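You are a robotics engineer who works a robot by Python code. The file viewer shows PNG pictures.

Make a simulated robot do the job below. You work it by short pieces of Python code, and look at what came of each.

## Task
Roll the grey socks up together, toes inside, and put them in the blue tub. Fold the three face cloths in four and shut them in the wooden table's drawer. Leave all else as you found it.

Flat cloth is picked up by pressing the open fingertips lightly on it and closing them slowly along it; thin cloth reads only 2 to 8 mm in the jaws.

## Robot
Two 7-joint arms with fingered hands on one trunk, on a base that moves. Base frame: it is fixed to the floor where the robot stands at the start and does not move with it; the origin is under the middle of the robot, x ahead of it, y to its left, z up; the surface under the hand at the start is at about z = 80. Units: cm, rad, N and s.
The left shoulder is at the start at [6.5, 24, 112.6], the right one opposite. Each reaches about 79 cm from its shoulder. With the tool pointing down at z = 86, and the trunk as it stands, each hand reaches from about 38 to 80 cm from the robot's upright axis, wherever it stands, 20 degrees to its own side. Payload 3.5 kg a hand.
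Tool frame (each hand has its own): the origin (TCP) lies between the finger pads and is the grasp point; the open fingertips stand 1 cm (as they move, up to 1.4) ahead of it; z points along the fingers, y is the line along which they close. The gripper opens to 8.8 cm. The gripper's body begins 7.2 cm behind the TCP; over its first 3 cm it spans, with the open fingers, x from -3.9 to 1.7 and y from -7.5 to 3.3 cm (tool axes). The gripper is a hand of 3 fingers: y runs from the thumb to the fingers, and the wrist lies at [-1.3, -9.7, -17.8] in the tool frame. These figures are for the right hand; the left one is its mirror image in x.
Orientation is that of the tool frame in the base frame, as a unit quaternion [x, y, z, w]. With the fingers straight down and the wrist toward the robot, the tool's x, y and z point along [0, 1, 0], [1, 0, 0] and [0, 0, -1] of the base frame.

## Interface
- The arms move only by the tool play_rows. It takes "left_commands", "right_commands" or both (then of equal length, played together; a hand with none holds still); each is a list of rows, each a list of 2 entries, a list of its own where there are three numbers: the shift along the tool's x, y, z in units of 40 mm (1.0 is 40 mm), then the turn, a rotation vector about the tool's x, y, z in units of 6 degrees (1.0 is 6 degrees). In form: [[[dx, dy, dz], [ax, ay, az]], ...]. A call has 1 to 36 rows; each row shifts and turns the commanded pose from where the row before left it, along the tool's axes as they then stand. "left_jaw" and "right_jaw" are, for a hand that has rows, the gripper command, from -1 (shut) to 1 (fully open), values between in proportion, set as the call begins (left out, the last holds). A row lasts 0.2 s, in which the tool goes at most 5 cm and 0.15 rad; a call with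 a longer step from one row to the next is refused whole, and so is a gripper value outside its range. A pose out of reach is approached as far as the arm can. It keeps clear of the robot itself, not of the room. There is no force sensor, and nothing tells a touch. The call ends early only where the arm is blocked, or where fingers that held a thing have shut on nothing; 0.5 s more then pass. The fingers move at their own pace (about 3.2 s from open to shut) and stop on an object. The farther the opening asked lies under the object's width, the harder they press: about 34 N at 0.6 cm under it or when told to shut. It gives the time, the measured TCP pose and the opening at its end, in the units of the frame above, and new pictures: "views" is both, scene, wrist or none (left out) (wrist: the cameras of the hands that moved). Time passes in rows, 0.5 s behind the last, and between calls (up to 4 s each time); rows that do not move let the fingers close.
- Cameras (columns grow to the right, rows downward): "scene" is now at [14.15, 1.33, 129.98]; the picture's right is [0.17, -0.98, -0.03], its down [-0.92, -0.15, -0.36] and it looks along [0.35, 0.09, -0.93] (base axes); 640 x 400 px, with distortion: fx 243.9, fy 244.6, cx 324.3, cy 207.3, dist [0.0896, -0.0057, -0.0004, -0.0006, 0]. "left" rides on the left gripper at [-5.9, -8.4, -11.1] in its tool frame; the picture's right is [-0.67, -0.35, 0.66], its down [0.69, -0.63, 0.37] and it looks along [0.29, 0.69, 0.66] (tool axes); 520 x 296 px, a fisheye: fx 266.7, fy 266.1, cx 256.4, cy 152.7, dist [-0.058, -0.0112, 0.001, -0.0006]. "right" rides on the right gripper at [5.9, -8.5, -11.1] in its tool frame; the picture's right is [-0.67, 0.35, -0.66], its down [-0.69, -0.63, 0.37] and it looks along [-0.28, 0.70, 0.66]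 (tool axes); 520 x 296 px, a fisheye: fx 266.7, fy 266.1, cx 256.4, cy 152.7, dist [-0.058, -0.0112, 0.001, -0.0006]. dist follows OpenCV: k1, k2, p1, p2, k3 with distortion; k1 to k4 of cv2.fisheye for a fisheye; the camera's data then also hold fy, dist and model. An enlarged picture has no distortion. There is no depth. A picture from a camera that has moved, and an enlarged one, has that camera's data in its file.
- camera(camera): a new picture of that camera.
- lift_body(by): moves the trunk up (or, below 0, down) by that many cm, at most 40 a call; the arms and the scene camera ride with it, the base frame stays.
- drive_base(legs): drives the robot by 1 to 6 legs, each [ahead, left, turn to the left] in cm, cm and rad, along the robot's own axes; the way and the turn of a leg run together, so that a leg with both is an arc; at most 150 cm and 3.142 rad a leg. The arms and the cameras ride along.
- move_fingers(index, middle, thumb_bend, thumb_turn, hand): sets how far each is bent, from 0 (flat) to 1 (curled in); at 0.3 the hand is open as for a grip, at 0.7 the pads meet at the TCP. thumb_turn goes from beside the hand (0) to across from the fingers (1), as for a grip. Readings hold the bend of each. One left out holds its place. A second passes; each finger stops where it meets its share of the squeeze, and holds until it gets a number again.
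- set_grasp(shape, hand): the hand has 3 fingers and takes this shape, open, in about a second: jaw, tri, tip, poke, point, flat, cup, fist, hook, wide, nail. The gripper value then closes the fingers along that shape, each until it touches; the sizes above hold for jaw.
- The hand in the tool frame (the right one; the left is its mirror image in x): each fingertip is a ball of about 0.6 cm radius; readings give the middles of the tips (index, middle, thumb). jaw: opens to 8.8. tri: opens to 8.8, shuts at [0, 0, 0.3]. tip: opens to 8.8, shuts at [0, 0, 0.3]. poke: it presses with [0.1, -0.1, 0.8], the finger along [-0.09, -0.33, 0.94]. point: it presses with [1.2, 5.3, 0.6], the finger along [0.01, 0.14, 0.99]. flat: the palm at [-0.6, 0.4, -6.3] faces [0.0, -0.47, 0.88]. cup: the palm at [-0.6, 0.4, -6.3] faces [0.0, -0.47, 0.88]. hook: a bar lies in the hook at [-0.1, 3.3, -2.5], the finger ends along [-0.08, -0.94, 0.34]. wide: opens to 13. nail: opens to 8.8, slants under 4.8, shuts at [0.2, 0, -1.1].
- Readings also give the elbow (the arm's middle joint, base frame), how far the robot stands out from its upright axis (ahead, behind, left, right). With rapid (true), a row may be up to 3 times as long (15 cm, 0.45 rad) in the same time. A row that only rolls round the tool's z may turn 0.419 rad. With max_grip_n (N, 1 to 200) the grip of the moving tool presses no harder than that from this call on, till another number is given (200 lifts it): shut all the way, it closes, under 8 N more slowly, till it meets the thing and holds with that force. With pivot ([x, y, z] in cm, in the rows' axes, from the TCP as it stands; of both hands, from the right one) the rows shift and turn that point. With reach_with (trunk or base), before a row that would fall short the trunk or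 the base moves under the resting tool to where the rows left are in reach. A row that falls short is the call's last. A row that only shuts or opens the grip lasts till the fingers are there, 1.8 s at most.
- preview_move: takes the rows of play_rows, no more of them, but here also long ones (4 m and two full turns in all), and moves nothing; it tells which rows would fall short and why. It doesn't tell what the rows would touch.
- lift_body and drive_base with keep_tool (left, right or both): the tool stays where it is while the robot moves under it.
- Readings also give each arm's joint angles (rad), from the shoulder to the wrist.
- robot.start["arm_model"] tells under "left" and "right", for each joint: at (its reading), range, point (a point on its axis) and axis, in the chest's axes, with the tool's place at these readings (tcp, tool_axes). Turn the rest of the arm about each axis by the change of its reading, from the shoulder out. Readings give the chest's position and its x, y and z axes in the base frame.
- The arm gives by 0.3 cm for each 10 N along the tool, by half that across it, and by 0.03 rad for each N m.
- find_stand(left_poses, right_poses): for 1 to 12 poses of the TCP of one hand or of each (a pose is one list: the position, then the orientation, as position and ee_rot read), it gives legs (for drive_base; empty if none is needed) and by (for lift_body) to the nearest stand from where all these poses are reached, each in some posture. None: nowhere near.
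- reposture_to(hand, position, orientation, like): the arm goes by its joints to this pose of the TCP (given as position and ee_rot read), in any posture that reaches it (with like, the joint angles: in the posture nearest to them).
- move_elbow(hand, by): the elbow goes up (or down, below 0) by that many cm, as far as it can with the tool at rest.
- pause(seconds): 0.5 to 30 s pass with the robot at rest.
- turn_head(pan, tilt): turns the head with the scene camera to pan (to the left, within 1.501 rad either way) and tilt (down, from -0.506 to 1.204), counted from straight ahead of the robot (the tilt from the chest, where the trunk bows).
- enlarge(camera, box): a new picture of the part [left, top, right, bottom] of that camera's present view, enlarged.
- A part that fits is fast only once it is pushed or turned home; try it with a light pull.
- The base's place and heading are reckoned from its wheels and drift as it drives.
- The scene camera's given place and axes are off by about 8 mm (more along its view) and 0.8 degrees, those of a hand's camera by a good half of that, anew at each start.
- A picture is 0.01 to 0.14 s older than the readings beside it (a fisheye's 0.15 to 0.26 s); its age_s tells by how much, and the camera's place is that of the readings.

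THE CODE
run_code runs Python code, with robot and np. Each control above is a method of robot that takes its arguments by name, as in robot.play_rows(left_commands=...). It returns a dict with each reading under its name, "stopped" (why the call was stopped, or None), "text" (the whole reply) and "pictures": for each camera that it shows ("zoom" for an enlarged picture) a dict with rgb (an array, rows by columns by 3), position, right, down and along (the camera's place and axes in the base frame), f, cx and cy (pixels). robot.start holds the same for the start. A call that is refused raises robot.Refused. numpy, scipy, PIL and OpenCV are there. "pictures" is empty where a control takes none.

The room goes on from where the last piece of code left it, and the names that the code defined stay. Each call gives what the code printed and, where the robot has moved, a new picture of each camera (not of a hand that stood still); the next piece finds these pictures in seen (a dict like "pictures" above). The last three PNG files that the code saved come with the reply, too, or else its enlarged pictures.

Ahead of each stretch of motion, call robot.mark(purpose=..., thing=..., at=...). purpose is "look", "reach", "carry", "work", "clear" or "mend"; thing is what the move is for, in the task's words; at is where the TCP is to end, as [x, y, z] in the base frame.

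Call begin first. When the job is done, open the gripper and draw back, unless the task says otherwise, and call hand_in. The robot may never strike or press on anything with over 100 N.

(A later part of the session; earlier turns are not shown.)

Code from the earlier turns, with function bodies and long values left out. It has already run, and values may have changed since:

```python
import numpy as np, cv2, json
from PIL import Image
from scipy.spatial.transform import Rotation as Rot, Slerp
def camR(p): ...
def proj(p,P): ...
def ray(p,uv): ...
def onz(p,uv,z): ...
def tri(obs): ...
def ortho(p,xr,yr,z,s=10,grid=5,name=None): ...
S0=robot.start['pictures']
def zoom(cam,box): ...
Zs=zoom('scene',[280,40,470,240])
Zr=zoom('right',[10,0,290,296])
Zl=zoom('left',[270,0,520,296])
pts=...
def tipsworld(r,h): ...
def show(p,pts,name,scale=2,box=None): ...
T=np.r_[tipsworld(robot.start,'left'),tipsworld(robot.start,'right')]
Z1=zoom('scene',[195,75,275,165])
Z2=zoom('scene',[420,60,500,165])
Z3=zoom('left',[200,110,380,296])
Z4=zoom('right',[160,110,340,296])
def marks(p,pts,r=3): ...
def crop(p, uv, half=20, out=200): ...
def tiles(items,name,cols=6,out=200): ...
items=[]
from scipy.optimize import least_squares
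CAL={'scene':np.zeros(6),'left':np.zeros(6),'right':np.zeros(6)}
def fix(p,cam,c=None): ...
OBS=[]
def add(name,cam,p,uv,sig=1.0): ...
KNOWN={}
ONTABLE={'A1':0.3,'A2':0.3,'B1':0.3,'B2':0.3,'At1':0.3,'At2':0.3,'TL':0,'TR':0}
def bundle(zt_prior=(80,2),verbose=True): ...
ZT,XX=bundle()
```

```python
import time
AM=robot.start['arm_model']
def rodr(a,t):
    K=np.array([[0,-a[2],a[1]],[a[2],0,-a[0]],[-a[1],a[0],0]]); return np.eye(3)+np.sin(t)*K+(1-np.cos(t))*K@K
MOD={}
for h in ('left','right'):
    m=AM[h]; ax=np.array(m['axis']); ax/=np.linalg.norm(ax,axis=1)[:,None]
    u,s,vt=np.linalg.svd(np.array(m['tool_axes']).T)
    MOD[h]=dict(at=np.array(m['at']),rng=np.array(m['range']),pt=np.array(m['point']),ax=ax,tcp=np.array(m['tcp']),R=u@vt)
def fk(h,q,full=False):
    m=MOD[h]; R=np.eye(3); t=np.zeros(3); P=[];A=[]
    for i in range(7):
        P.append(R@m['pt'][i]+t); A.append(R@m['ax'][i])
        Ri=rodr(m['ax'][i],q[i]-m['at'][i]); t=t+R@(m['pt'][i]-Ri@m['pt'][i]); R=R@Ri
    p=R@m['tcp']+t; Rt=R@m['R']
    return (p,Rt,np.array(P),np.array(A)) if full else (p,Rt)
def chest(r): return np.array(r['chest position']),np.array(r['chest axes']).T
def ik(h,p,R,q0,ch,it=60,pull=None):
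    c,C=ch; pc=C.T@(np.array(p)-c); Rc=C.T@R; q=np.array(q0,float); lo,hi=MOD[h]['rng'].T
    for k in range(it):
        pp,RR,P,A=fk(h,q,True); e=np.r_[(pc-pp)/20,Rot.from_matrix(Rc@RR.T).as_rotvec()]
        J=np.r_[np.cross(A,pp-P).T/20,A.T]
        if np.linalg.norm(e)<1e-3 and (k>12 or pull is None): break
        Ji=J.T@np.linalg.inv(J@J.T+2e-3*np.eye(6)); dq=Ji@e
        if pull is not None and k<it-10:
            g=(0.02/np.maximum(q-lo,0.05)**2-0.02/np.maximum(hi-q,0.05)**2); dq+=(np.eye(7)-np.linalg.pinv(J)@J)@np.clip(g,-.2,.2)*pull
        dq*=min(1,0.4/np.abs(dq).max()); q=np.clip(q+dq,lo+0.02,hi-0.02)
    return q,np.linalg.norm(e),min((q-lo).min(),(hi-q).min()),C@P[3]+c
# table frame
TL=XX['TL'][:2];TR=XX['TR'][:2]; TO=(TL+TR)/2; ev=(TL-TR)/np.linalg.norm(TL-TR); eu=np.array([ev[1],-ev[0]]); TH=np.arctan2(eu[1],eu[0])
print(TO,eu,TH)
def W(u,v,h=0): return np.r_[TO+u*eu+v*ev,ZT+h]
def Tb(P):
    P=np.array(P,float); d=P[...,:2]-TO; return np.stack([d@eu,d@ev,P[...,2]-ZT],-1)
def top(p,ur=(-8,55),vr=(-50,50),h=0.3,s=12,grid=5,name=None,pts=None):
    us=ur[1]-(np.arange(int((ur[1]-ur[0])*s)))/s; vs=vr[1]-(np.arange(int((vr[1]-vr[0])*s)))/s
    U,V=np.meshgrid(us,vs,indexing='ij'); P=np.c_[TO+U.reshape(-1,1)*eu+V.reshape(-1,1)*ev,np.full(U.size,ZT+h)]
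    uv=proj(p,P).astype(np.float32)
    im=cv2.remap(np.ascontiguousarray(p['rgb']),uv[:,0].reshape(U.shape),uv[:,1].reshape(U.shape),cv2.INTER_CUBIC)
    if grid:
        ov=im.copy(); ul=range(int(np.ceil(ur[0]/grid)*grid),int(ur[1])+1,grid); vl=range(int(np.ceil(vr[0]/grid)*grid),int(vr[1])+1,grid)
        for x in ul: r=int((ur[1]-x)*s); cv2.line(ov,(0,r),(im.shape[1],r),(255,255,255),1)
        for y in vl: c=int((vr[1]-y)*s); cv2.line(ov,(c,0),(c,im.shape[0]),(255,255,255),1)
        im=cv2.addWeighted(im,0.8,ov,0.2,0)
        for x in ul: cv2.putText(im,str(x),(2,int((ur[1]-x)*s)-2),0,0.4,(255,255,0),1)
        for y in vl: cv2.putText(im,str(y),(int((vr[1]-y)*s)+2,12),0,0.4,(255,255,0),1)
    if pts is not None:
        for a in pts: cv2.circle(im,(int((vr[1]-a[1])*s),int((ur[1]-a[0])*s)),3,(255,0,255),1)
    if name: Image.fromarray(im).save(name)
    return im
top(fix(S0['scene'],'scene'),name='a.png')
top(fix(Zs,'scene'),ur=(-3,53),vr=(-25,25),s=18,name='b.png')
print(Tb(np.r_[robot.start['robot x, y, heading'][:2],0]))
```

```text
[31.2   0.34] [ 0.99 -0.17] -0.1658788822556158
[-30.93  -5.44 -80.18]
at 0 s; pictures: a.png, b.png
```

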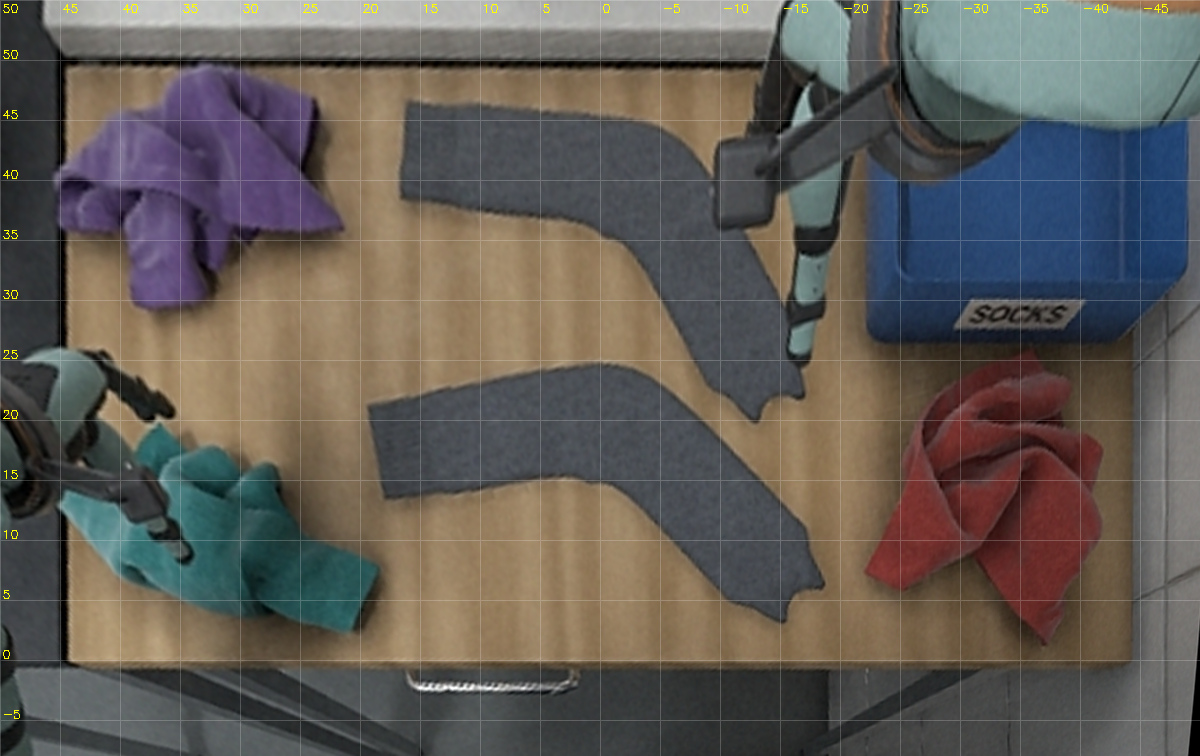

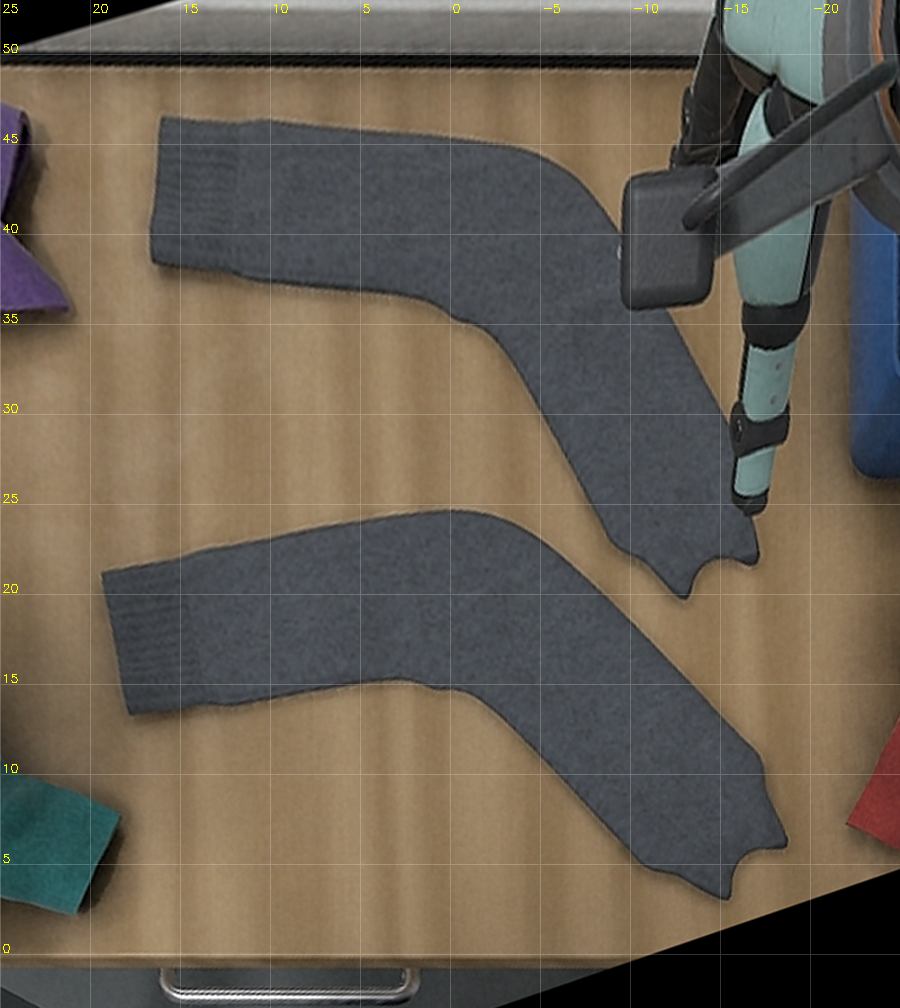

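```python
D=np.radians
def ori(psi,lean=0,side=0):
    # psi: direction thumb->fingers in table frame (deg); lean>0: hand body leans to finger side; side: about tool y
    a=D(psi)+TH; y=np.array([np.cos(a),np.sin(a),0]); z=np.array([0,0,-1.]); x=np.cross(y,z)
    return np.c_[x,y,z]@rodr([0,1,0],D(side))@rodr([1,0,0],D(lean))
def chest_at(u,v,hd,dz=0):
    c0,C0=chest(robot.start); a=D(hd)+TH; Rz=rodr([0,0,1],a); b=W(u,v); 
    return np.r_[b[:2],0]+Rz@np.array([2.35,0,113.1+dz]), Rz@C0
qL0=np.array(robot.start['left_joint angles']); qR0=np.array(robot.start['right_joint angles'])
mir=np.array([1,1,-1,1,-1,-1,-1])
for s in [(1,1,1,1,1,1,1),(1,1,-1,1,-1,-1,-1),(1,1,1,1,-1,-1,-1)]:
    print(s,fk('right',qL0*np.array(s))[0])
print(fk('left',qL0)[0])
for h in ('left','right'):
    p,R,P,A=fk(h,np.zeros(7),True); print(h,p,'\n',R,'\n',P,'\n',A)
```

```text
(1, 1, 1, 1, 1, 1, 1) [ 46.08 -27.62 -16.15]
(1, 1, -1, 1, -1, -1, -1) [ 20.52 -15.08  -0.35]
(1, 1, 1, 1, -1, -1, -1) [ 19.81 -14.07  -1.67]
[ 46.07  27.53 -16.13]
left [  0.9   22.75 -78.66] 
 [[-0.   0.8 -0.6]
 [ 1.   0.   0. ]
 [ 0.  -0.6 -0.8]] 
 [[  3.67  17.25   0.09]
 [  3.67  23.98   0.1 ]
 [  3.69  23.99  -8.94]
 [  6.63  24.   -30.01]
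 [  3.77  24.01 -39.17]
 [  3.82  24.02 -58.61]
 [  3.83  24.02 -64.12]] 
 [[ 0.   -0.96 -0.3 ]
 [ 1.    0.    0.  ]
 [-0.   -0.    1.  ]
 [ 0.   -1.   -0.  ]
 [-0.   -0.    1.  ]
 [-0.   -0.87  0.5 ]
 [-0.   -0.    1.  ]]
right [  0.94 -22.79 -78.68] 
 [[ 0.   0.8 -0.6]
 [ 1.   0.   0. ]
 [ 0.  -0.6 -0.8]] 
 [[  3.67 -17.35   0.07]
 [  3.68 -24.09   0.07]
 [  3.7  -24.09  -8.97]
 [  6.65 -24.07 -30.04]
 [  3.79 -24.07 -39.19]
 [  3.84 -24.07 -58.64]
 [  3.86 -24.06 -64.14]] 
 [[-0.   -0.96  0.3 ]
 [-1.    0.   -0.  ]
 [ 0.    0.   -1.  ]
 [-0.   -1.   -0.  ]
 [ 0.    0.   -1.  ]
 [ 0.   -0.87 -0.5 ]
 [ 0.    0.   -1.  ]]
at 0 s; pictures: none, as the robot has not moved
```

```python
def track(h,poses,q0,ch,n=4,verbose=False,pull=1.0):
    q=np.array(q0); out=[]
    p0,R0=fk(h,q); p0=ch[1]@p0+ch[0]; R0=ch[1]@R0
    for p,R in poses:
        rv=Rot.from_matrix(R@R0.T).as_rotvec(); nn=max(n,int(np.linalg.norm(rv)/0.25)+1); we=0;wm=9
        for k in range(1,nn+1):
            q,e,m,el=ik(h,p0+(p-p0)*k/nn,Rot.from_rotvec(rv*k/nn).as_matrix()@R0,q,ch,it=20,pull=pull); we=max(we,e); wm=min(wm,m)
        out.append((we,wm,q.copy(),el)); p0,R0=p,R
        if verbose: print('err %.3f marg %.2f'%(we,wm),q,Tb(el))
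    return out
def rollposes(opt):
    L=[]
    for (u,v,psi) in [(7,-14.5,45),(15,-6,45),(19.5,2,100),(18,14,100)]:
        if opt=='P': L+=[(W(u,v,1.5),ori(psi,-30)),(W(u+3,v+3,3),ori(psi,55))]
        else: L+=[(W(u,v,1.5),ori(psi+180,50)),(W(u+3,v+3,3),ori(psi+180,-35))]
    return L
rng=np.random.default_rng(0)
def search(h,poses,ch,N=25):
    res=[]
    for i in range(N):
        lo,hi=MOD[h]['rng'].T; q0=rng.uniform(lo,hi); q0[:4]=[rng.uniform(0,2.3),rng.uniform(.3,1.3),rng.uniform(-2,.3),1.8]
        q,e,m,el=ik(h,*poses[0],q0,ch,it=80,pull=1)
        if e>0.01: continue
        if any(np.abs(q-r[2]).max()<0.6 for r in res): continue
        o=track(h,poses,q,ch); res.append((max(a[0] for a in o),min(a[1] for a in o),q,o))
    return sorted(res,key=lambda r:(r[0]>0.01,-r[1]))
for stand in [(-30.9,-5.4,9.5,0),(-30.9,-5.4,9.5,12),(-42,-3,0,8)]:
    ch=chest_at(*stand)
    for h in ('right','left'):
        for opt in 'PQ':
            rs=search(h,rollposes(opt),ch,N=12)
            print(stand,h,opt,[(round(r[0],3),round(r[1],2),r[2].round(1).tolist()) for r in rs[:2]])
```

```text
(-30.9, -5.4, 9.5, 0) right P [(np.float64(0.445), np.float64(0.02), [0.4, 1.3, -1.1, 2.4, -0.4, -0.8, 1.7]), (np.float64(0.445), np.float64(0.02), [1.1, 1.3, -2.0, 2.4, -0.5, -1.1, 2.3])]
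(-30.9, -5.4, 9.5, 0) right Q [(np.float64(6.052), np.float64(0.02), [1.7, 1.1, -2.0, 2.4, -2.6, 1.1, 1.1]), (np.float64(6.938), np.float64(0.02), [1.1, 1.1, -1.4, 2.5, 1.3, -1.5, -1.7])]
(-30.9, -5.4, 9.5, 0) left P []
(-30.9, -5.4, 9.5, 0) left Q [(np.float64(6.735), np.float64(0.02), [1.9, -0.2, -1.8, 1.2, 2.0, -1.5, -0.3]), (np.float64(6.886), np.float64(0.02), [1.0, -0.4, -0.9, 1.2, 2.4, 2.6, 0.9])]
(-30.9, -5.4, 9.5, 12) right P [(np.float64(6.731), np.float64(0.02), [-0.2, 0.5, -0.4, 2.0, 0.9, -0.3, -0.5]), (np.float64(6.731), np.float64(0.02), [-0.1, 0.7, -0.6, 2.0, -0.0, -0.2, 0.6])]
(-30.9, -5.4, 9.5, 12) right Q [(np.float64(3.602), np.float64(0.02), [1.0, 1.0, -1.7, 2.2, 0.9, -1.2, -1.7]), (np.float64(7.519), np.float64(0.02), [-0.1, -0.4, 0.0, 2.1, 0.5, -2.0, 3.0])]
(-30.9, -5.4, 9.5, 12) left P []
(-30.9, -5.4, 9.5, 12) left Q [(np.float64(3.172), np.float64(0.02), [1.5, -0.3, -1.8, 0.9, -2.3, 1.5, 1.9]), (np.float64(7.671), np.float64(0.02), [1.1, -0.4, -1.3, 0.9, 1.1, -1.9, -0.5])]
(-42, -3, 0, 8) right P [(np.float64(0.887), np.float64(0.17), [0.7, 0.9, -1.1, 1.8, -0.4, -0.2, 1.5]), (np.float64(0.89), np.float64(0.17), [0.5, 0.8, -0.9, 1.8, 0.5, -0.2, 0.4])]
(-42, -3, 0, 8) right Q [(np.float64(7.154), np.float64(0.02), [1.2, 0.9, -1.6, 1.8, 1.4, -1.1, -2.3]), (np.float64(1.466), np.float64(0.02), [0.4, 0.0, -0.1, 1.7, 2.5, 2.2, -1.3])]
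(-42, -3, 0, 8) left P []
(-42, -3, 0, 8) left Q []
at 0 s; pictures: none, as the robot has not moved
```

```python
ST=dict(robot.start)
def meas(h,r=None):
    r=r or ST; return np.array(r[h+'_position'],float),Rot.from_quat(r[h+'_ee_rot']).as_matrix()
CMD={h:meas(h) for h in ('left','right')}
def torows(start,poses):
    p0,R0=start; rows=[]
    for p,R in poses:
        rows.append([(R0.T@(np.array(p)-p0)/4).tolist(),(Rot.from_matrix(R0.T@R).as_rotvec()/D(6)).tolist()]); p0,R0=np.array(p),R
    return rows
def xform(poses,stand):
    # express poses as they would be relative to the robot if it stood at stand=(u,v,heading,dz)
    x,y,a=ST['robot x, y, heading']; b=W(stand[0],stand[1]); a2=D(stand[2])+TH; Rz=rodr([0,0,1],a-a2)
    return [(np.array([x,y,0])+Rz@(p-np.r_[b[:2],0])-np.array([0,0,stand[3]]),Rz@R) for p,R in poses]
def prev(h,poses,stand=None,show=True):
    if stand is not None: poses=xform(poses,stand)
    r=robot.preview_move(**{h+'_commands':torows(CMD[h],poses)})
    if show: print(r['text'])
    return r
r=prev('right',rollposes('P')); print(r.keys())
for st in [(-42,-3,0,8),(-42,-3,0,0),(-45,5,0,15)]:
    print(st); prev('right',rollposes('P'),st)
```

```text
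right hand would fall short: row 1, 2, 3, 4, 5, 6, 7, 8 (row 1: joint 3, 4, 5 at its end (1 is at the shoulder); short by 15.9 cm and 0.611 rad; no clear posture reaches the last pose from here; it does with the base 7.1 cm ahead and 7.1 to the left and the trunk moved by -15.0; with reach_with the robot looks for a place from which the rows are in reach)
right fingertips at the last pose, as now bent (base frame): [[54.1, 16.2, 79.2], [55.5, 16.2, 79.1], [54.7, 10.6, 87.4]]
dict_keys(['stopped', 'text', 'right hand would fall short', 'right fingertips at the last pose, as now bent (base frame)', 'pictures'])
(-42, -3, 0, 8)
right hand would fall short: row 1, 2, 3, 4, 5, 6, 7, 8 (row 1: joint 5 at its end (1 is at the shoulder); short by 20.4 cm and 0.681 rad; no clear posture reaches the last pose from here; it does with the base 14.1 cm ahead and 14.1 to the left and the trunk moved by -15.0; with reach_with the robot looks for a place from which the rows are in reach)
right fingertips at the last pose, as now bent (base frame): [[61.8, 22.4, 71.2], [63.2, 22.6, 71.1], [63.3, 17.0, 79.4]]
(-42, -3, 0, 0)
right hand would fall short: row 1, 2, 3, 4, 5, 6, 7, 8 (row 1: joint 5 at its end (1 is at the shoulder); short by 13.6 cm and 0.628 rad; no clear posture reaches the last pose from here; it does with the base 14.1 cm ahead and 14.1 to the left and the trunk moved by -15.0; with reach_with the robot looks for a place from which the rows are in reach)
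right fingertips at the last pose, as now bent (base frame): [[61.8, 22.4, 79.2], [63.2, 22.6, 79.1], [63.3, 17.0, 87.4]]
(-45, 5, 0, 15)
right hand would fall short: row 1, 2, 3, 4, 5, 6, 7, 8 (row 1: joint 5 at its end (1 is at the shoulder); short by 27.3 cm and 0.698 rad; no clear posture reaches the last pose from here; it does with the base 14.1 cm ahead and 14.1 to the left and the trunk moved by -15.0; with reach_with the robot looks for a place from which the rows are in reach)
right fingertips at the last pose, as now bent (base frame): [[64.8, 14.4, 64.2], [66.2, 14.6, 64.1], [66.3, 9.0, 72.4]]
at 0 s; pictures: scene
```

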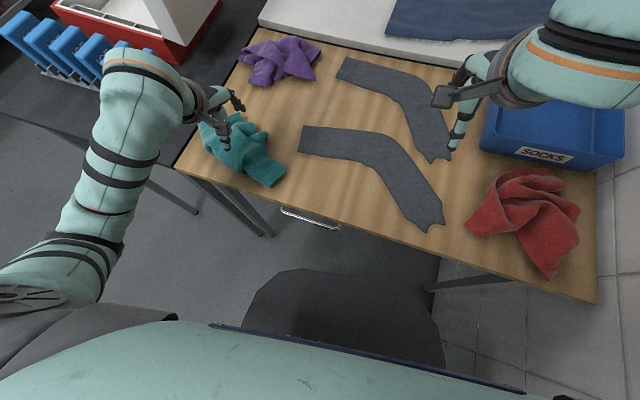

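```python
Z0={h:fk(h,np.zeros(7),True) for h in ('left','right')}
def wrap(a): return (a+np.pi)%(2*np.pi)-np.pi
WC={}
for h in ('left','right'):
    p,R,P,A=Z0[h]; Am=np.zeros((3,3));b=np.zeros(3)
    for i in (4,5,6): M=np.eye(3)-np.outer(A[i],A[i]); Am+=M; b+=M@P[i]
    w=np.linalg.solve(Am,b); WC[h]=(w,R.T@(w-p)); print(h,WC[h])
def arm4(h,q):
    p,R0,P,A=Z0[h]; R=np.eye(3); t=np.zeros(3); Ps=[];As=[]
    for i in range(4):
        Ps.append(R@P[i]+t); As.append(R@A[i]); Ri=rodr(A[i],q[i]); t=t+R@(P[i]-Ri@P[i]); R=R@Ri
    return R@WC[h][0]+t,R,np.array(Ps),np.array(As)
def pk1(a,u,v):
    u=u-a*(a@u); v=v-a*(a@v); return np.arctan2(a@np.cross(u,v),u@v)
def wristsol(h,Rw,br):
    A=Z0[h][3]; a5,a6,a7=A[4],A[5],A[6]; d=Rw@a7
    beta=np.arccos(np.clip(d@a5,-1,1)); s=np.sin(beta/2)/np.sin(np.pi/3)
    q6=br*2*np.arcsin(min(s,1)); m=rodr(a6,q6)@a7; q5=pk1(a5,m,d)
    R7=(rodr(a5,q5)@rodr(a6,q6)).T@Rw; x=np.array([1.,0,0]); q7=pk1(a7,x,R7@x)
    return np.array([q5,q6,q7]),beta
Q3=np.arange(-2.0,0.61,0.2)
def family(h,p,R,ch):
    c,C=ch; w=C.T@(p+R@WC[h][1]-c); Rc=C.T@R; out=[]; q=np.array([1.5,1.0,-2,1.6]); lo,hi=MOD[h]['rng'].T
    q=np.array([0.3,0.4,0.6,1.6])
    for q3 in Q3[::-1]:
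        q=q.copy(); q[2]=q3
        for k in range(30):
            ww,R4,Ps,As=arm4(h,q); e=w-ww
            if np.linalg.norm(e)<0.05: break
            J=np.cross(As,ww-Ps).T[:,[0,1,3]]; dq=np.linalg.solve(J.T@J+4*np.eye(3),J.T@e); dq*=min(1,.5/np.abs(dq).max()); q[[0,1,3]]+=dq; q[3]=max(q[3],0.3)
        if np.linalg.norm(e)>0.3: out.append(None); continue
        Rw=R4.T@Rc@Z0[h][1].T; s={}
        for br in (-1,1):
            qw,beta=wristsol(h,Rw,br); qq=np.r_[q,qw]
            s[br]=(qq,min((qq-lo).min(),(hi-qq).min()),C@Ps[3]+c,beta)
        out.append(s)
    return out[::-1]
def dp(h,poses,ch,br,n=4,q3r=(-2.1,0.7),verbose=True):
    PP=[poses[0]];idx=[0]
    for (p0,R0),(p,R) in zip(poses[:-1],poses[1:]):
        rv=Rot.from_matrix(R@R0.T).as_rotvec(); nn=max(n,int(np.linalg.norm(rv)/0.3)+1)
        PP+=[(p0+(p-p0)*k/nn,Rot.from_rotvec(rv*k/nn).as_matrix()@R0) for k in range(1,nn+1)]; idx.append(len(PP)-1)
    F=[[(f[br] if f and q3r[0]<=f[br][0][2]<=q3r[1] else None) for f in family(h,p,R,ch)] for p,R in PP]
    def cost(s):
        if s is None: return 1e4
        return (0.05/max(s[1],0.01)**1.5 if s[1]>0 else 200)+0.3*(s[0][2]+0.6)**2+(0.03/max(abs(s[0][5]),0.05)**2)+(3*max(0,0.15-s[0][1]))
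    Cc=[np.array([cost(s) for s in F[0]])];B=[]
    for a,b in zip(F[:-1],F[1:]):
        M=np.array([[ (np.sum((x[0]-y[0])**2)*2 if x and y else 1e3) for x in a] for y in b])+Cc[-1][None]
        B.append(M.argmin(1)); Cc.append(M.min(1)+[cost(s) for s in b])
    j=Cc[-1].argmin(); path=[j]
    for b in B[::-1]: j=b[j]; path.append(j)
    path=path[::-1]; S=[F[i][j] for i,j in enumerate(path)]
    if any(s is None for s in S):
        if verbose: print('  unreachable',[i for i,k in enumerate(idx) if S[k] is None])
        return None
    Q=np.array([s[0] for s in S]); mm=min(s[1] for s in S); jump=np.abs(np.diff(Q,axis=0)).max() if len(Q)>1 else 0
    if verbose:
        print('  br',br,'margin %.2f jump %.2f min|q6| %.2f'%(mm,jump,np.abs(Q[:,5]).min()))
        if verbose>1:
            for k in idx: print('    ',S[k][0],'m %.2f'%S[k][1],Tb(S[k][2]).round(0))
    return S,idx,mm,jump
for stand in [(-30.9,-5.4,9.5,0),(-42,-3,0,0),(-42,-3,0,12),(-45,10,0,12),(-45,-10,20,12)]:
    ch=chest_at(*stand)
    for h in ('right','left'):
        for opt in 'PQ':
            for br in (-1,1):
                o=dp(h,rollposes(opt),ch,br,verbose=0)
                if o and o[2]>-0.1: print(stand,h,opt,br,'marg %.2f jump %.2f'%o[2:], 'q6min %.2f'%min(abs(s[0][5]) for s in o[0]))
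```

```text
left (array([  3.82,  24.01, -58.61]), array([  1.28,  -9.69, -17.79]))
right (array([  3.84, -24.06, -58.64]), array([ -1.27,  -9.69, -17.78]))
at 0 s; pictures: none, as the robot has not moved
```

```python
ch0=chest(robot.start)
f=family('left',*meas('left'),ch0)
for s in f:
    if s: print(s[-1][0],round(s[-1][1],2),s[1][0][4:],round(s[1][1],2))
def leanmap(h,P,ch,psis,q3r=(-1.5,0.3),leans=range(-45,76,15),side=0):
    print('psi   '+' '.join('%9d'%l for l in leans))
    for psi in psis:
        row=[]
        for l in leans:
            f=[s for s in family(h,P,ori(psi,l,side),ch) if s and q3r[0]<=s[1][0][2]<=q3r[1]]
            row.append('/'.join('%4.1f'%max([s[b][1] for s in f],default=-9) for b in (-1,1)))
        print('%5d '%psi+' '.join(row))
leanmap('right',W(14,-6,2),chest_at(-42,-3,0,8),range(-150,151,30))
```

```text
[ 1.81  1.53 -2.    2.31  0.98 -1.01  1.83] 0.2 [-2.7   1.01 -1.85] 0.16
[ 1.64  1.56 -1.8   2.31  1.02 -1.06  1.78] 0.2 [-2.69  1.06 -1.93] 0.17
[ 1.47  1.56 -1.6   2.32  1.06 -1.12  1.74] 0.2 [-2.68  1.12 -2.  ] 0.18
[ 1.3   1.56 -1.4   2.32  1.1  -1.17  1.7 ] 0.2 [-2.68  1.17 -2.08] 0.18
[ 1.13  1.54 -1.2   2.31  1.13 -1.23  1.67] 0.2 [-2.68  1.23 -2.15] 0.18
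[ 0.96  1.51 -1.    2.31  1.17 -1.29  1.63] 0.21 [-2.7   1.29 -2.24] 0.17
[ 0.8   1.45 -0.8   2.3   1.2  -1.38  1.59] 0.21 [-2.72  1.38 -2.34] 0.14
[ 0.65  1.36 -0.6   2.29  1.23 -1.49  1.54] 0.22 [-2.77  1.49 -2.47] 0.09
[ 0.52  1.21 -0.4   2.28  1.26 -1.65  1.47] 0.23 [-2.87  1.65 -2.66] -0.01
[ 0.43  0.97 -0.2   2.28  1.29 -1.88  1.38] 0.24 [-3.06  1.88 -2.97] -0.2
[ 0.39  0.63 -0.    2.28  1.28 -2.19  1.25] 0.24 [2.88 2.19 2.85] -0.02
[ 0.43  0.24  0.2   2.28  1.19 -2.46  1.04] 0.24 [2.43 2.46 2.28] 0.24
[ 0.52 -0.08  0.4   2.28  0.98 -2.53  0.72] 0.23 [2.1  2.53 1.84] 0.23
[ 0.65 -0.31  0.6   2.29  0.71 -2.46  0.38] 0.09 [1.95 2.46 1.61] 0.09
psi         -45       -30       -15         0        15        30        45        60        75
 -150 -9.0/-9.0 -9.0/-9.0 -9.0/-9.0 -9.0/-9.0 -9.0/-9.0  0.7/ 0.7  0.9/ 0.5  1.0/ 0.3  0.9/ 0.1
 -120 -9.0/-9.0 -9.0/-9.0 -9.0/-9.0 -9.0/-9.0  0.2/ 0.4  0.3/ 0.6  0.2/ 0.7  0.1/ 0.7  0.3/ 0.7
  -90 -9.0/-9.0 -9.0/-9.0 -9.0/-9.0 -9.0/-9.0  0.1/ 0.3  0.2/ 0.5  0.3/ 0.8  0.5/ 1.0  0.7/ 1.0
  -60 -9.0/-9.0 -9.0/-9.0  0.3/ 0.3  0.3/ 0.4  0.4/ 0.3  0.6/ 0.5  0.8/ 0.8  0.6/ 0.6 -9.0/-9.0
  -30  0.4/ 0.5  0.5/ 0.6  0.6/ 0.5  0.7/ 0.4  0.8/ 0.4  0.7/ 0.6  0.5/ 0.5 -9.0/-9.0 -9.0/-9.0
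    0  0.7/ 0.8  0.8/ 0.6  0.9/ 0.3  0.9/ 0.2  0.8/ 0.3  0.7/ 0.4 -9.0/-9.0 -9.0/-9.0 -9.0/-9.0
   30  0.9/ 1.0  0.9/ 0.3  1.0/-0.0  1.0/ 0.2  0.9/ 0.2  0.7/ 0.3 -9.0/-9.0 -9.0/-9.0 -9.0/-9.0
   60  0.7/ 1.1  0.9/ 1.1  1.1/ 0.6  1.0/ 0.5  0.9/ 0.5  0.7/ 0.5 -9.0/-9.0 -9.0/-9.0 -9.0/-9.0
   90 -9.0/-9.0  0.7/ 0.7  0.7/ 0.9  0.8/ 0.9  0.8/ 0.8  0.6/ 0.6 -9.0/-9.0 -9.0/-9.0 -9.0/-9.0
  120 -9.0/-9.0 -9.0/-9.0 -9.0/-9.0 -9.0/-9.0  0.6/ 0.6  0.6/ 0.6  0.5/ 0.5  0.4/ 0.2 -9.0/-9.0
  150 -9.0/-9.0 -9.0/-9.0 -9.0/-9.0 -9.0/-9.0 -9.0/-9.0  0.6/ 0.6  0.7/ 0.4  0.6/ 0.3  0.6/ 0.4
at 0 s; pictures: none, as the robot has not moved
```

```python
t0=time.time()
def quick(h,poses,ch,q3r=(-1.7,0.1)):
    out={-1:[],1:[]}
    for p,R in poses:
        f=[s for s in family(h,p,R,ch) if s and q3r[0]<=s[1][0][2]<=q3r[1]]
        for b in (-1,1): out[b].append(max([min(s[b][1],abs(s[b][0][5])*.8,s[b][0][3]-0.55) for s in f],default=-9))
    return out
res=[]
for u in (-30,-35,-40):
  for v in (-5,3,11,19):
    for hd in (-15,0,10,25):
      for dz in (0,10):
        ch=chest_at(u,v,hd,dz)
        for opt in 'PQ':
            o=quick('right',rollposes(opt),ch)
            for b in (-1,1): res.append((min(o[b]),u,v,hd,dz,opt,b,np.round(o[b],1)))
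res.sort(key=lambda r:-r[0])
for r in res[:14]: print(r)
for r in [r for r in res if r[5]=='Q'][:5]: print(r)
for r in [r for r in res if r[1:4]==(-30,-5,10)]: print(r)
print(time.time()-t0)
```

```text
(np.float64(0.5072593192572734), -40, 19, 25, 0, 'P', 1, array([0.6, 0.5, 0.6, 0.5, 0.5, 0.7, 0.8, 0.7]))
(np.float64(0.42914566653259145), -35, 19, 10, 0, 'P', 1, array([0.6, 0.4, 0.4, 0.5, 0.6, 0.6, 0.8, 0.5]))
(np.float64(0.4067118319624994), -35, 19, 10, 0, 'P', -1, array([0.4, 0.8, 0.4, 0.7, 0.4, 0.8, 0.7, 0.5]))
(np.float64(0.40598479777561014), -30, 19, 0, 0, 'P', 1, array([0.5, 0.4, 0.5, 0.4, 0.7, 0.6, 0.8, 0.5]))
(np.float64(0.4004871886090249), -30, 19, 0, 0, 'P', -1, array([0.4, 0.7, 0.5, 0.7, 0.5, 0.8, 0.7, 0.5]))
(np.float64(0.38212524104388024), -35, 19, 25, 0, 'P', 1, array([0.6, 0.4, 0.5, 0.4, 0.8, 0.6, 1. , 0.6]))
(np.float64(0.34676032591119865), -35, 19, 25, 10, 'P', 1, array([0.8, 0.3, 0.8, 0.4, 0.5, 0.6, 0.7, 0.6]))
(np.float64(0.32697155380500087), -30, 19, 10, 0, 'P', 1, array([0.5, 0.3, 0.4, 0.4, 0.9, 0.6, 1. , 0.6]))
(np.float64(0.3176675179386734), -30, 19, 10, 10, 'P', 1, array([0.7, 0.3, 0.6, 0.4, 0.5, 0.5, 0.7, 0.5]))
(np.float64(0.3030463939544503), -40, 11, 25, 0, 'P', 1, array([0.5, 0.4, 0.5, 0.4, 0.7, 0.7, 0.8, 0.3]))
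(np.float64(0.2917873776148241), -30, 19, 10, 0, 'P', -1, array([0.3, 0.6, 0.3, 0.7, 0.4, 0.9, 0.7, 0.8]))
(np.float64(0.2859820350766422), -30, 19, 25, 10, 'P', 1, array([0.8, 0.3, 0.7, 0.3, 0.7, 0.5, 0.9, 0.5]))
(np.float64(0.28219963328951936), -35, 11, 25, 0, 'P', 1, array([0.3, 0.3, 0.4, 0.3, 0.9, 0.6, 1. , 0.6]))
(np.float64(0.278966592924605), -30, 19, 10, 10, 'P', -1, array([0.3, 0.8, 0.5, 0.8, 0.5, 0.8, 0.7, 0.5]))
(np.float64(-0.2551792016024117), -30, 19, 25, 10, 'Q', -1, array([ 0.3,  0.2,  0.4, -0.3,  0.5,  0.3,  0.2, -0.1]))
(np.float64(-0.2551792016024117), -30, 19, 25, 10, 'Q', 1, array([ 0.2,  0.3,  0.4, -0.3,  0.7,  0.3,  0.6, -0.1]))
(np.float64(-0.279252653589793), -30, 11, 25, 0, 'Q', -1, array([-0. , -0.1,  0.1, -0.3,  0.2, -0.3,  0.2, -0.3]))
(np.float64(-0.279252653589793), -30, 11, 25, 0, 'Q', 1, array([-0. , -0.1,  0.1, -0.3,  0.5, -0.3,  0.5, -0.3]))
(np.float64(-0.279252653589793), -30, 19, 10, 0, 'Q', -1, array([ 0.2, -0.3,  0.3, -0.3,  0.5,  0.1,  0.1, -0.2]))
(-9, -30, -5, 10, 0, 'P', -1, array([ 0.1,  0.7,  0.3,  0.5,  0.8, -0.1,  0.7, -9. ]))
(-9, -30, -5, 10, 0, 'P', 1, array([ 0.1,  0. ,  0.3,  0.3,  0.8, -0.1,  0.7, -9. ]))
(-9, -30, -5, 10, 0, 'Q', -1, array([ 0.1, -0.3,  0.4, -9. , -0. , -9. , -0. , -9. ]))
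(-9, -30, -5, 10, 0, 'Q', 1, array([ 0.1, -0.3,  0.4, -9. ,  0.9, -9. ,  0.7, -9. ]))
(-9, -30, -5, 10, 10, 'P', -1, array([ 0.4,  0.9,  0.6,  0.2,  0.5, -9. ,  0.2, -9. ]))
(-9, -30, -5, 10, 10, 'P', 1, array([ 0.4,  0. ,  0.6,  0.2,  0.5, -9. ,  0.2, -9. ]))
(-9, -30, -5, 10, 10, 'Q', -1, array([ 0.3, -0.3,  0.6, -9. ,  0.3, -9. ,  0.2, -9. ]))
(-9, -30, -5, 10, 10, 'Q', 1, array([ 0.3, -0.3,  0.3, -9. ,  0.8, -9. ,  0.5, -9. ]))
25.942442655563354
at 0 s; pictures: none, as the robot has not moved
```

```python
Lst=[(W(40.3,14.3,0.7),ori(-35,0)),(W(15.6,15.8,1),ori(-20,0))]
Rst=[(W(23.5,-11.5,0.7),ori(-35,0)),(W(6.5,-12.6,1),ori(-20,0))]
res=[]
for u in (-24,-27,-30):
  for v in (4,10,16,22):
    for hd in (-20,-10,0,10):
      for dz in (-4,0,6):
        ch=chest_at(u,v,hd,dz)
        a=quick('left',Lst,ch)[-1]
        if min(a)<0: continue
        b=quick('right',Rst+rollposes('P'),ch)[-1]
        res.append((round(min(a+b),2),u,v,hd,dz,np.round(a,1),np.round(b,1)))
res.sort(key=lambda r:-r[0])
for r in res[:12]: print(r)
print(onz(fix(S0['scene'],'scene'),[(300,269),(243,312),(440,340),(355,274)],25))
def pl(p,R): return list(map(float,p))+Rot.from_matrix(R).as_quat().tolist()
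r=robot.find_stand(left_poses=[pl(*a) for a in Lst],right_poses=[pl(*a) for a in Rst+rollposes('P')]); print(r['text'])
```

```text
(np.float64(0.15), -27, 22, -10, 6, array([0.1, 0.6]), array([0.9, 0.3, 0.7, 0.9, 0.8, 0.6, 0.3, 0.7, 0.5, 0.3]))
(np.float64(0.15), -30, 22, -10, -4, array([0.2, 0.5]), array([0.8, 0.2, 0.6, 0.7, 0.6, 0.6, 0.4, 0.7, 0.6, 0.3]))
(np.float64(0.1), -27, 22, -20, 0, array([0.7, 0.3]), array([0.9, 0.3, 0.7, 0.8, 0.7, 0.4, 0.2, 0.5, 0.5, 0.1]))
(np.float64(0.09), -27, 16, -10, 0, array([0.6, 0.3]), array([0.7, 0.1, 0.4, 0.8, 0.5, 0.7, 0.6, 0.6, 0.7, 0.1]))
(np.float64(0.07), -24, 10, 0, 6, array([0.4, 0.4]), array([0.6, 0.1, 0.4, 0.6, 0.4, 0.8, 0.7, 0.7, 0.7, 0.2]))
(np.float64(0.04), -30, 22, -10, 0, array([0. , 0.6]), array([0.9, 0.2, 0.7, 0.8, 0.7, 0.6, 0.3, 0.6, 0.5, 0.3]))
(np.float64(-0.02), -27, 10, 0, 0, array([0.3, 0.4]), array([ 0.6, -0. ,  0.2,  0.6,  0.3,  0.7,  0.7,  0.7,  0.8,  0.1]))
(np.float64(-0.11), -27, 10, 0, -4, array([0.4, 0.3]), array([ 0.5, -0.1,  0.1,  0.6,  0.2,  0.6,  0.6,  0.8,  0.8,  0.2]))
(np.float64(-0.13), -30, 10, 0, -4, array([0.1, 0.4]), array([ 0.6, -0. ,  0.2,  0.6,  0.3,  0.6,  0.7,  0.6,  0.7, -0.1]))
(np.float64(-0.16), -30, 16, -10, -4, array([0.4, 0.4]), array([ 0.8,  0.1,  0.4,  0.6,  0.5,  0.5,  0.5,  0.5,  0.6, -0.2]))
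(np.float64(-0.19), -27, 16, -10, 6, array([0.4, 0.5]), array([ 0.8,  0.2,  0.6,  0.9,  0.7,  0.6,  0.4,  0.5,  0.5, -0.2]))
(np.float64(-0.23), -24, 4, 10, -4, array([0.4, 0.3]), array([ 0.2, -0.2, -0.1,  0.4,  0. ,  0.6,  0.7,  0.7,  0.7,  0.4]))
[[ 25.35  17.89  25.  ]
 [  5.61  36.8   25.  ]
 [  9.9  -38.76  25.  ]
 [ 27.29  -5.37  25.  ]]
legs: [[7.5, 30.0, 0.0], [0.0, 0.0, -0.524]]
by: -20.0
at 0 s; pictures: scene
```

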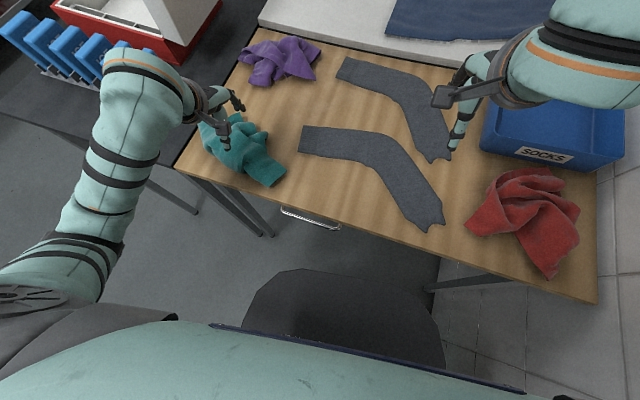

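```python
print(ZT,CAL)
Za=zoom('scene',[140,150,330,330]); Zb=zoom('scene',[230,230,600,400])
Zc=zoom('right',[0,150,120,296])
print(Za['f'],Zb['f'],Zc['f'])
```

```text
80.1825242034941 {'scene': array([ 0.18, -1.28, -1.21, -0.  ,  0.01, -0.  ]), 'left': array([-0.4 , -0.38,  1.35, -0.  ,  0.  , -0.  ]), 'right': array([ 0.14, -0.05,  0.54,  0.  , -0.  ,  0.01])}
547.6 450.8 240.4
at 0 s; pictures: 019_zoom.png, 020_zoom.png, 021_zoom.png
```

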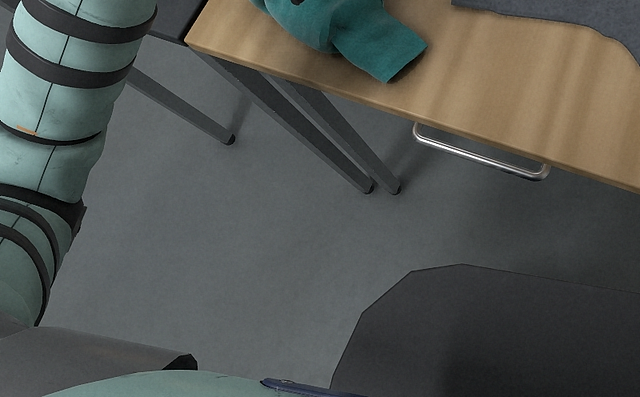

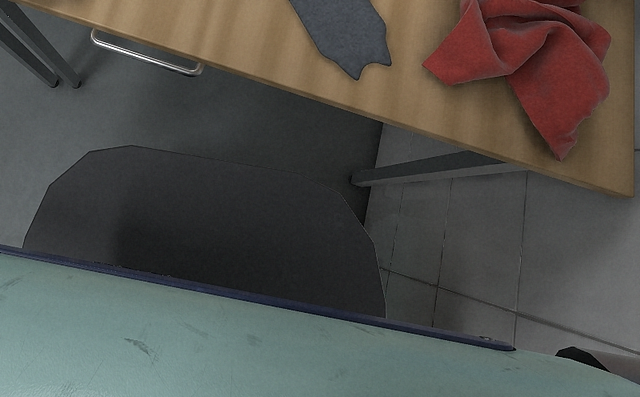

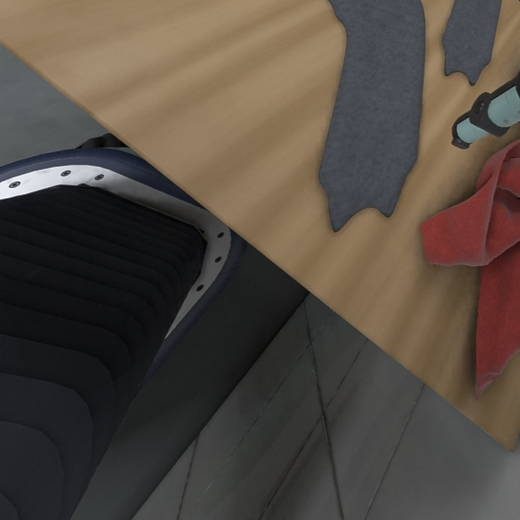

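```python
for z in (10,25,40): print(z,onz(fix(Zb,'scene'),[(133,145),(89,151),(50,185),(24,245),(335,188),(375,240),(386,318)],z)[:,:2].round(0).tolist())
print('legs',Tb(onz(fix(Za,'scene'),[(393,192),(366,190)],0)),Tb(onz(fix(Zb,'scene'),[(355,180)],0)))
for n,o in {'k1':[(fix(Zc,'right'),(238,240)),(fix(Zr,'right'),(116,376))]}.items(): print(ray(*o[0]))
print('handle',Tb(onz(fix(Za,'scene'),[(416,137),(540,178)],ZT-6)))
res=[]
for u in (-26,-28,-30):
  for v in (8,12,16):
    for hd in (-12,-6,0):
      for dz in (0,4):
        ch=chest_at(u,v,hd,dz)
        a=quick('left',[(W(40.3,14.3,0.7),ori(-20,0)),(W(15.6,15.8,1),ori(-5,0))],ch)[-1]
        if min(a)<0: continue
        b=quick('right',[(W(23.5,-11.5,0.7),ori(10,0)),(W(6.5,-12.6,1),ori(25,0))]+rollposes('P'),ch)[-1]
        res.append((round(min(a+b),2),u,v,hd,dz,np.round(a,1),np.round(b,1)))
res.sort(key=lambda r:-r[0])
for r in res[:12]: print(r)
```

```text
10 [[27.0, 19.0], [24.0, 30.0], [14.0, 38.0], [-1.0, 41.0], [26.0, -34.0], [15.0, -44.0], [-1.0, -46.0]]
25 [[26.0, 17.0], [23.0, 26.0], [14.0, 33.0], [1.0, 36.0], [24.0, -29.0], [15.0, -38.0], [1.0, -41.0]]
40 [[24.0, 14.0], [22.0, 23.0], [14.0, 29.0], [3.0, 31.0], [23.0, -25.0], [15.0, -33.0], [3.0, -35.0]]
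legs [[  4.34  42.16 -80.18]
 [  2.61  48.8  -80.18]] [[  5.29 -41.95 -80.18]]
[[-0.18 -0.11 -0.98]]
handle [[-0.57 17.49 -6.  ]
 [-0.6   2.8  -6.  ]]
(np.float64(0.1), -28, 16, -6, 4, array([0.3, 0.5]), array([0.8, 0.3, 0.5, 0.8, 0.6, 0.7, 0.5, 0.6, 0.6, 0.1]))
(np.float64(0.07), -28, 12, 0, 4, array([0.1, 0.5]), array([0.7, 0.2, 0.4, 0.7, 0.5, 0.8, 0.7, 0.6, 0.7, 0.1]))
(np.float64(0.02), -30, 16, -6, 0, array([0.2, 0.5]), array([0.8, 0.2, 0.5, 0.7, 0.6, 0.6, 0.5, 0.5, 0.6, 0. ]))
(np.float64(-0.01), -30, 12, 0, 0, array([0. , 0.5]), array([ 0.7,  0.1,  0.4,  0.7,  0.4,  0.7,  0.7,  0.6,  0.7, -0. ]))
(np.float64(-0.14), -28, 16, -12, 0, array([0.6, 0.4]), array([ 0.8,  0.2,  0.5,  0.7,  0.6,  0.6,  0.5,  0.5,  0.6, -0.1]))
(np.float64(-0.25), -28, 12, -6, 0, array([0.5, 0.4]), array([ 0.7,  0.1,  0.3,  0.7,  0.5,  0.7,  0.7,  0.5,  0.7, -0.3]))
(-9, -26, 8, -12, 0, array([0.9, 0.2]), array([ 0.7,  0.1,  0.3,  0.7,  0.4,  0.5,  0.6,  0.3,  0.6, -9. ]))
(-9, -26, 8, -12, 4, array([0.8, 0.2]), array([ 0.8,  0.2,  0.4,  0.8,  0.6,  0.4,  0.5,  0.2,  0.5, -9. ]))
(-9, -26, 8, -6, 0, array([0.7, 0.2]), array([ 0.6,  0. ,  0.2,  0.7,  0.4,  0.7,  0.7,  0.5,  0.7, -9. ]))
(-9, -26, 8, -6, 4, array([0.6, 0.3]), array([ 0.7,  0.1,  0.4,  0.8,  0.5,  0.6,  0.7,  0.4,  0.7, -9. ]))
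(-9, -26, 8, 0, 4, array([0.4, 0.4]), array([ 0.6,  0.1,  0.3,  0.7,  0.4,  0.8,  0.7,  0.6,  0.7, -9. ]))
(-9, -26, 12, -12, 4, array([0.7, 0.3]), array([ 0.8,  0.2,  0.5,  0.8,  0.6,  0.5,  0.5,  0.4,  0.6, -9. ]))
at 0 s; pictures: none, as the robot has not moved
```

```python
from scipy.interpolate import PchipInterpolator
from scipy.spatial.transform import RotationSpline
def upd(r,resync=False):
    global ST
    for k,v in r.items():
        if k not in('pictures','text'): ST[k]=v
    if resync or r.get('stopped'):
        for h in CMD: CMD[h]=meas(h)
    if r.get('stopped'): print('STOPPED:',r['stopped'])
    return r
def stat(hs=('left','right')):
    for h in hs:
        p,R=meas(h); e=p-CMD[h][0]
        print(h,'T',Tb(p).round(2),'err',e.round(2),'rot err %.3f'%np.linalg.norm(Rot.from_matrix(R@CMD[h][1].T).as_rotvec()),'w',ST[h+'_grip_width'],'q',np.array(ST[h+'_joint angles']).round(2))
def plan(wps,v=3.2,w=0.12,n=None,ease=True):
    # wps: {hand:[(p,R),...]} with equal counts; returns {hand:[poses]}
    K=len(next(iter(wps.values()))); seg=np.zeros(K); full={h:[CMD[h]]+[(np.array(p,float),R) for p,R in L] for h,L in wps.items()}
    vs=np.broadcast_to(v,K)
    for h,L in full.items():
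        for i in range(K):
            seg[i]=max(seg[i],np.linalg.norm(L[i+1][0]-L[i][0])/vs[i],np.linalg.norm(Rot.from_matrix(L[i][1].T@L[i+1][1]).as_rotvec())/w,0.3)
    t=np.r_[0,np.cumsum(seg)]; N=n or int(np.ceil(t[-1]))+(1 if ease else 0)
    while True:
        sp=np.ones(N)
        if ease and N>=4: sp[0]=sp[-1]=0.5
        s=np.cumsum(sp)/sp.sum()*t[-1]; s[-1]=t[-1]; out={}; ok=True
        for h,L in full.items():
            P=PchipInterpolator(t,np.array([a[0] for a in L]))(s); Rs=Slerp(t,Rot.from_matrix([a[1] for a in L]))(np.clip(s,0,t[-1])).as_matrix()
            out[h]=list(zip(P,Rs))
            for a,b in torows(CMD[h],out[h]):
                if np.linalg.norm(a)*4>4.9 or np.linalg.norm(b)*D(6)>0.147: ok=False
        if ok: return out
        N+=1
def play(P,jaw=None,views=None,**kw):
    N=len(next(iter(P.values()))); r=None; k=int(np.ceil(N/36)); cuts=np.linspace(0,N,k+1).astype(int)
    for a,b in zip(cuts[:-1],cuts[1:]):
        args={h+'_commands':torows(CMD[h],L[a:b]) for h,L in P.items()}
        for h,j in (jaw or {}).items(): args[h+'_jaw']=float(j)
        if views and b==N: args['views']=views
        r=robot.play_rows(**args,**kw)
        for h,L in P.items(): CMD[h]=L[b-1]
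        upd(r)
        if r['stopped']: print(r['text'][:700]); break
    return r
def check(P):
    N=len(next(iter(P.values()))); st=int(np.ceil(N/36)); idx=list(range(N-1,-1,-st))[::-1]
    r=robot.preview_move(**{h+'_commands':torows(CMD[h],[L[i] for i in idx]) for h,L in P.items()})
    bad=[l for l in r['text'].split('\n') if 'short' in l and 'none' not in l.split(':')[1][:8] and 'no row' not in l]
    if bad: print('PREVIEW',bad)
    return not bad
def go(left=None,right=None,jaw=None,v=3.2,w=0.12,n=None,views=None,chk=True,ease=True,**kw):
    wps={h:L for h,L in (('left',left),('right',right)) if L is not None}
    P=plan(wps,v,w,n,ease)
    if chk and not check(P): raise RuntimeError('would fall short')
    r=play(P,jaw,views,**kw)
    if r['stopped']: raise RuntimeError('stopped')
    return r
def J(wcm): return float(np.clip(wcm/8.8*2-1,-1,1))
def mark(purpose,thing,at): robot.mark(purpose=purpose,thing=thing,at=[float(a) for a in at])
def base_T():
    x,y,a=ST['robot x, y, heading']; t=Tb([x,y,0]); return t[0],t[1],np.degrees(a-TH)
def leg_to(u,v,hd):
    x,y,a=ST['robot x, y, heading']; b=W(u,v)[:2]-[x,y]; da=D(hd)+TH-a
    am=a+da/2; k=1 if abs(da)<1e-3 else (da/2)/np.sin(da/2)
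    return [float(k*(b[0]*np.cos(am)+b[1]*np.sin(am))),float(k*(-b[0]*np.sin(am)+b[1]*np.cos(am))),float(da)]
def cam(c='scene'): return fix(robot.camera(camera=c)['pictures'][c],c)
def zoomT(u0,u1,v0,v1,c='scene',h=0):
    p=cam(c); uv=proj(p,[W(u,v,h) for u in (u0,u1) for v in (v0,v1)]); H,Wd=p['rgb'].shape[:2]
    box=[max(0,uv[:,0].min()),max(0,uv[:,1].min()),min(Wd,uv[:,0].max()),min(H,uv[:,1].max())]
    return fix(zoom(c,box),c)
print(robot.preview_move(left_commands=[[[0,0,-.2],[0,0,0]]])['text'])
lg=leg_to(-29,15.5,-6); print(lg)
mark('reach','grey socks',W(23.5,-11.5,8))
r=upd(robot.drive_base(legs=[lg]),True); print(r['text'])
r=upd(robot.turn_head(pan=-0.2,tilt=1.0),True)
print(base_T()); p=fix(r['pictures']['scene'],'scene'); top(p,name='a.png');
```

```text
every row is in reach
left fingertips at the last pose, as now bent (base frame): [[50.0, 27.0, 90.2], [50.1, 28.4, 90.1], [40.1, 27.5, 90.3]]
[2.5585608582759884, 20.937697732771525, -0.26859863737527556]
clock: 2.1
left_position: [56.42, 35.34, 89.44]
left_ee_rot: [0.795, 0.607, -0.002, -0.001]
left_grip_width: 8.76
left_shape: jaw
left_bend: [0.3, 0.3, 0.3, 0.97]
left_fingertips: [[-0.45, 4.94, 0.18], [0.86, 5.02, 0.27], [0.03, -4.99, 0.1]]
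left_joint angles: [0.391, 0.731, -0.047, 2.288, 1.299, -2.119, 1.302]
left_elbow: [32.6, 57.8, 91.3]
right_position: [43.96, -2.04, 101.02]
right_ee_rot: [0.794, 0.607, -0.001, 0.001]
right_grip_width: 8.78
right_shape: jaw
right_bend: [0.3, 0.3, 0.3, 0.97]
right_fingertips: [[0.49, 4.89, 0.14], [-0.89, 4.94, 0.26], [-0.02, -5.03, 0.06]]
right_joint angles: [2.302, 1.122, -1.93, 2.37, -2.316, 1.319, -1.686]
right_elbow: [22.4, -23.7, 132.0]
trunk travel left (down, up): [-20.9, 24.6]
robot x, y, heading: [5.58, 20.75, -0.273]
stands out: [52.0, 25.0, 51.0, 45.0]
chest position: [7.57, 20.19, 113.1]
chest axes: [[0.9515, -0.2612, -0.1627], [0.2644, 0.9644, -0.0018], [0.1573, -0.0413, 0.9867]]
head pan, tilt: [0.176, 1.042]
(np.float64(-28.63322159793434), np.float64(15.891327205908441), np.float64(-6.137587943477168))
at 3 s; pictures: scene, right, left, a.png
```

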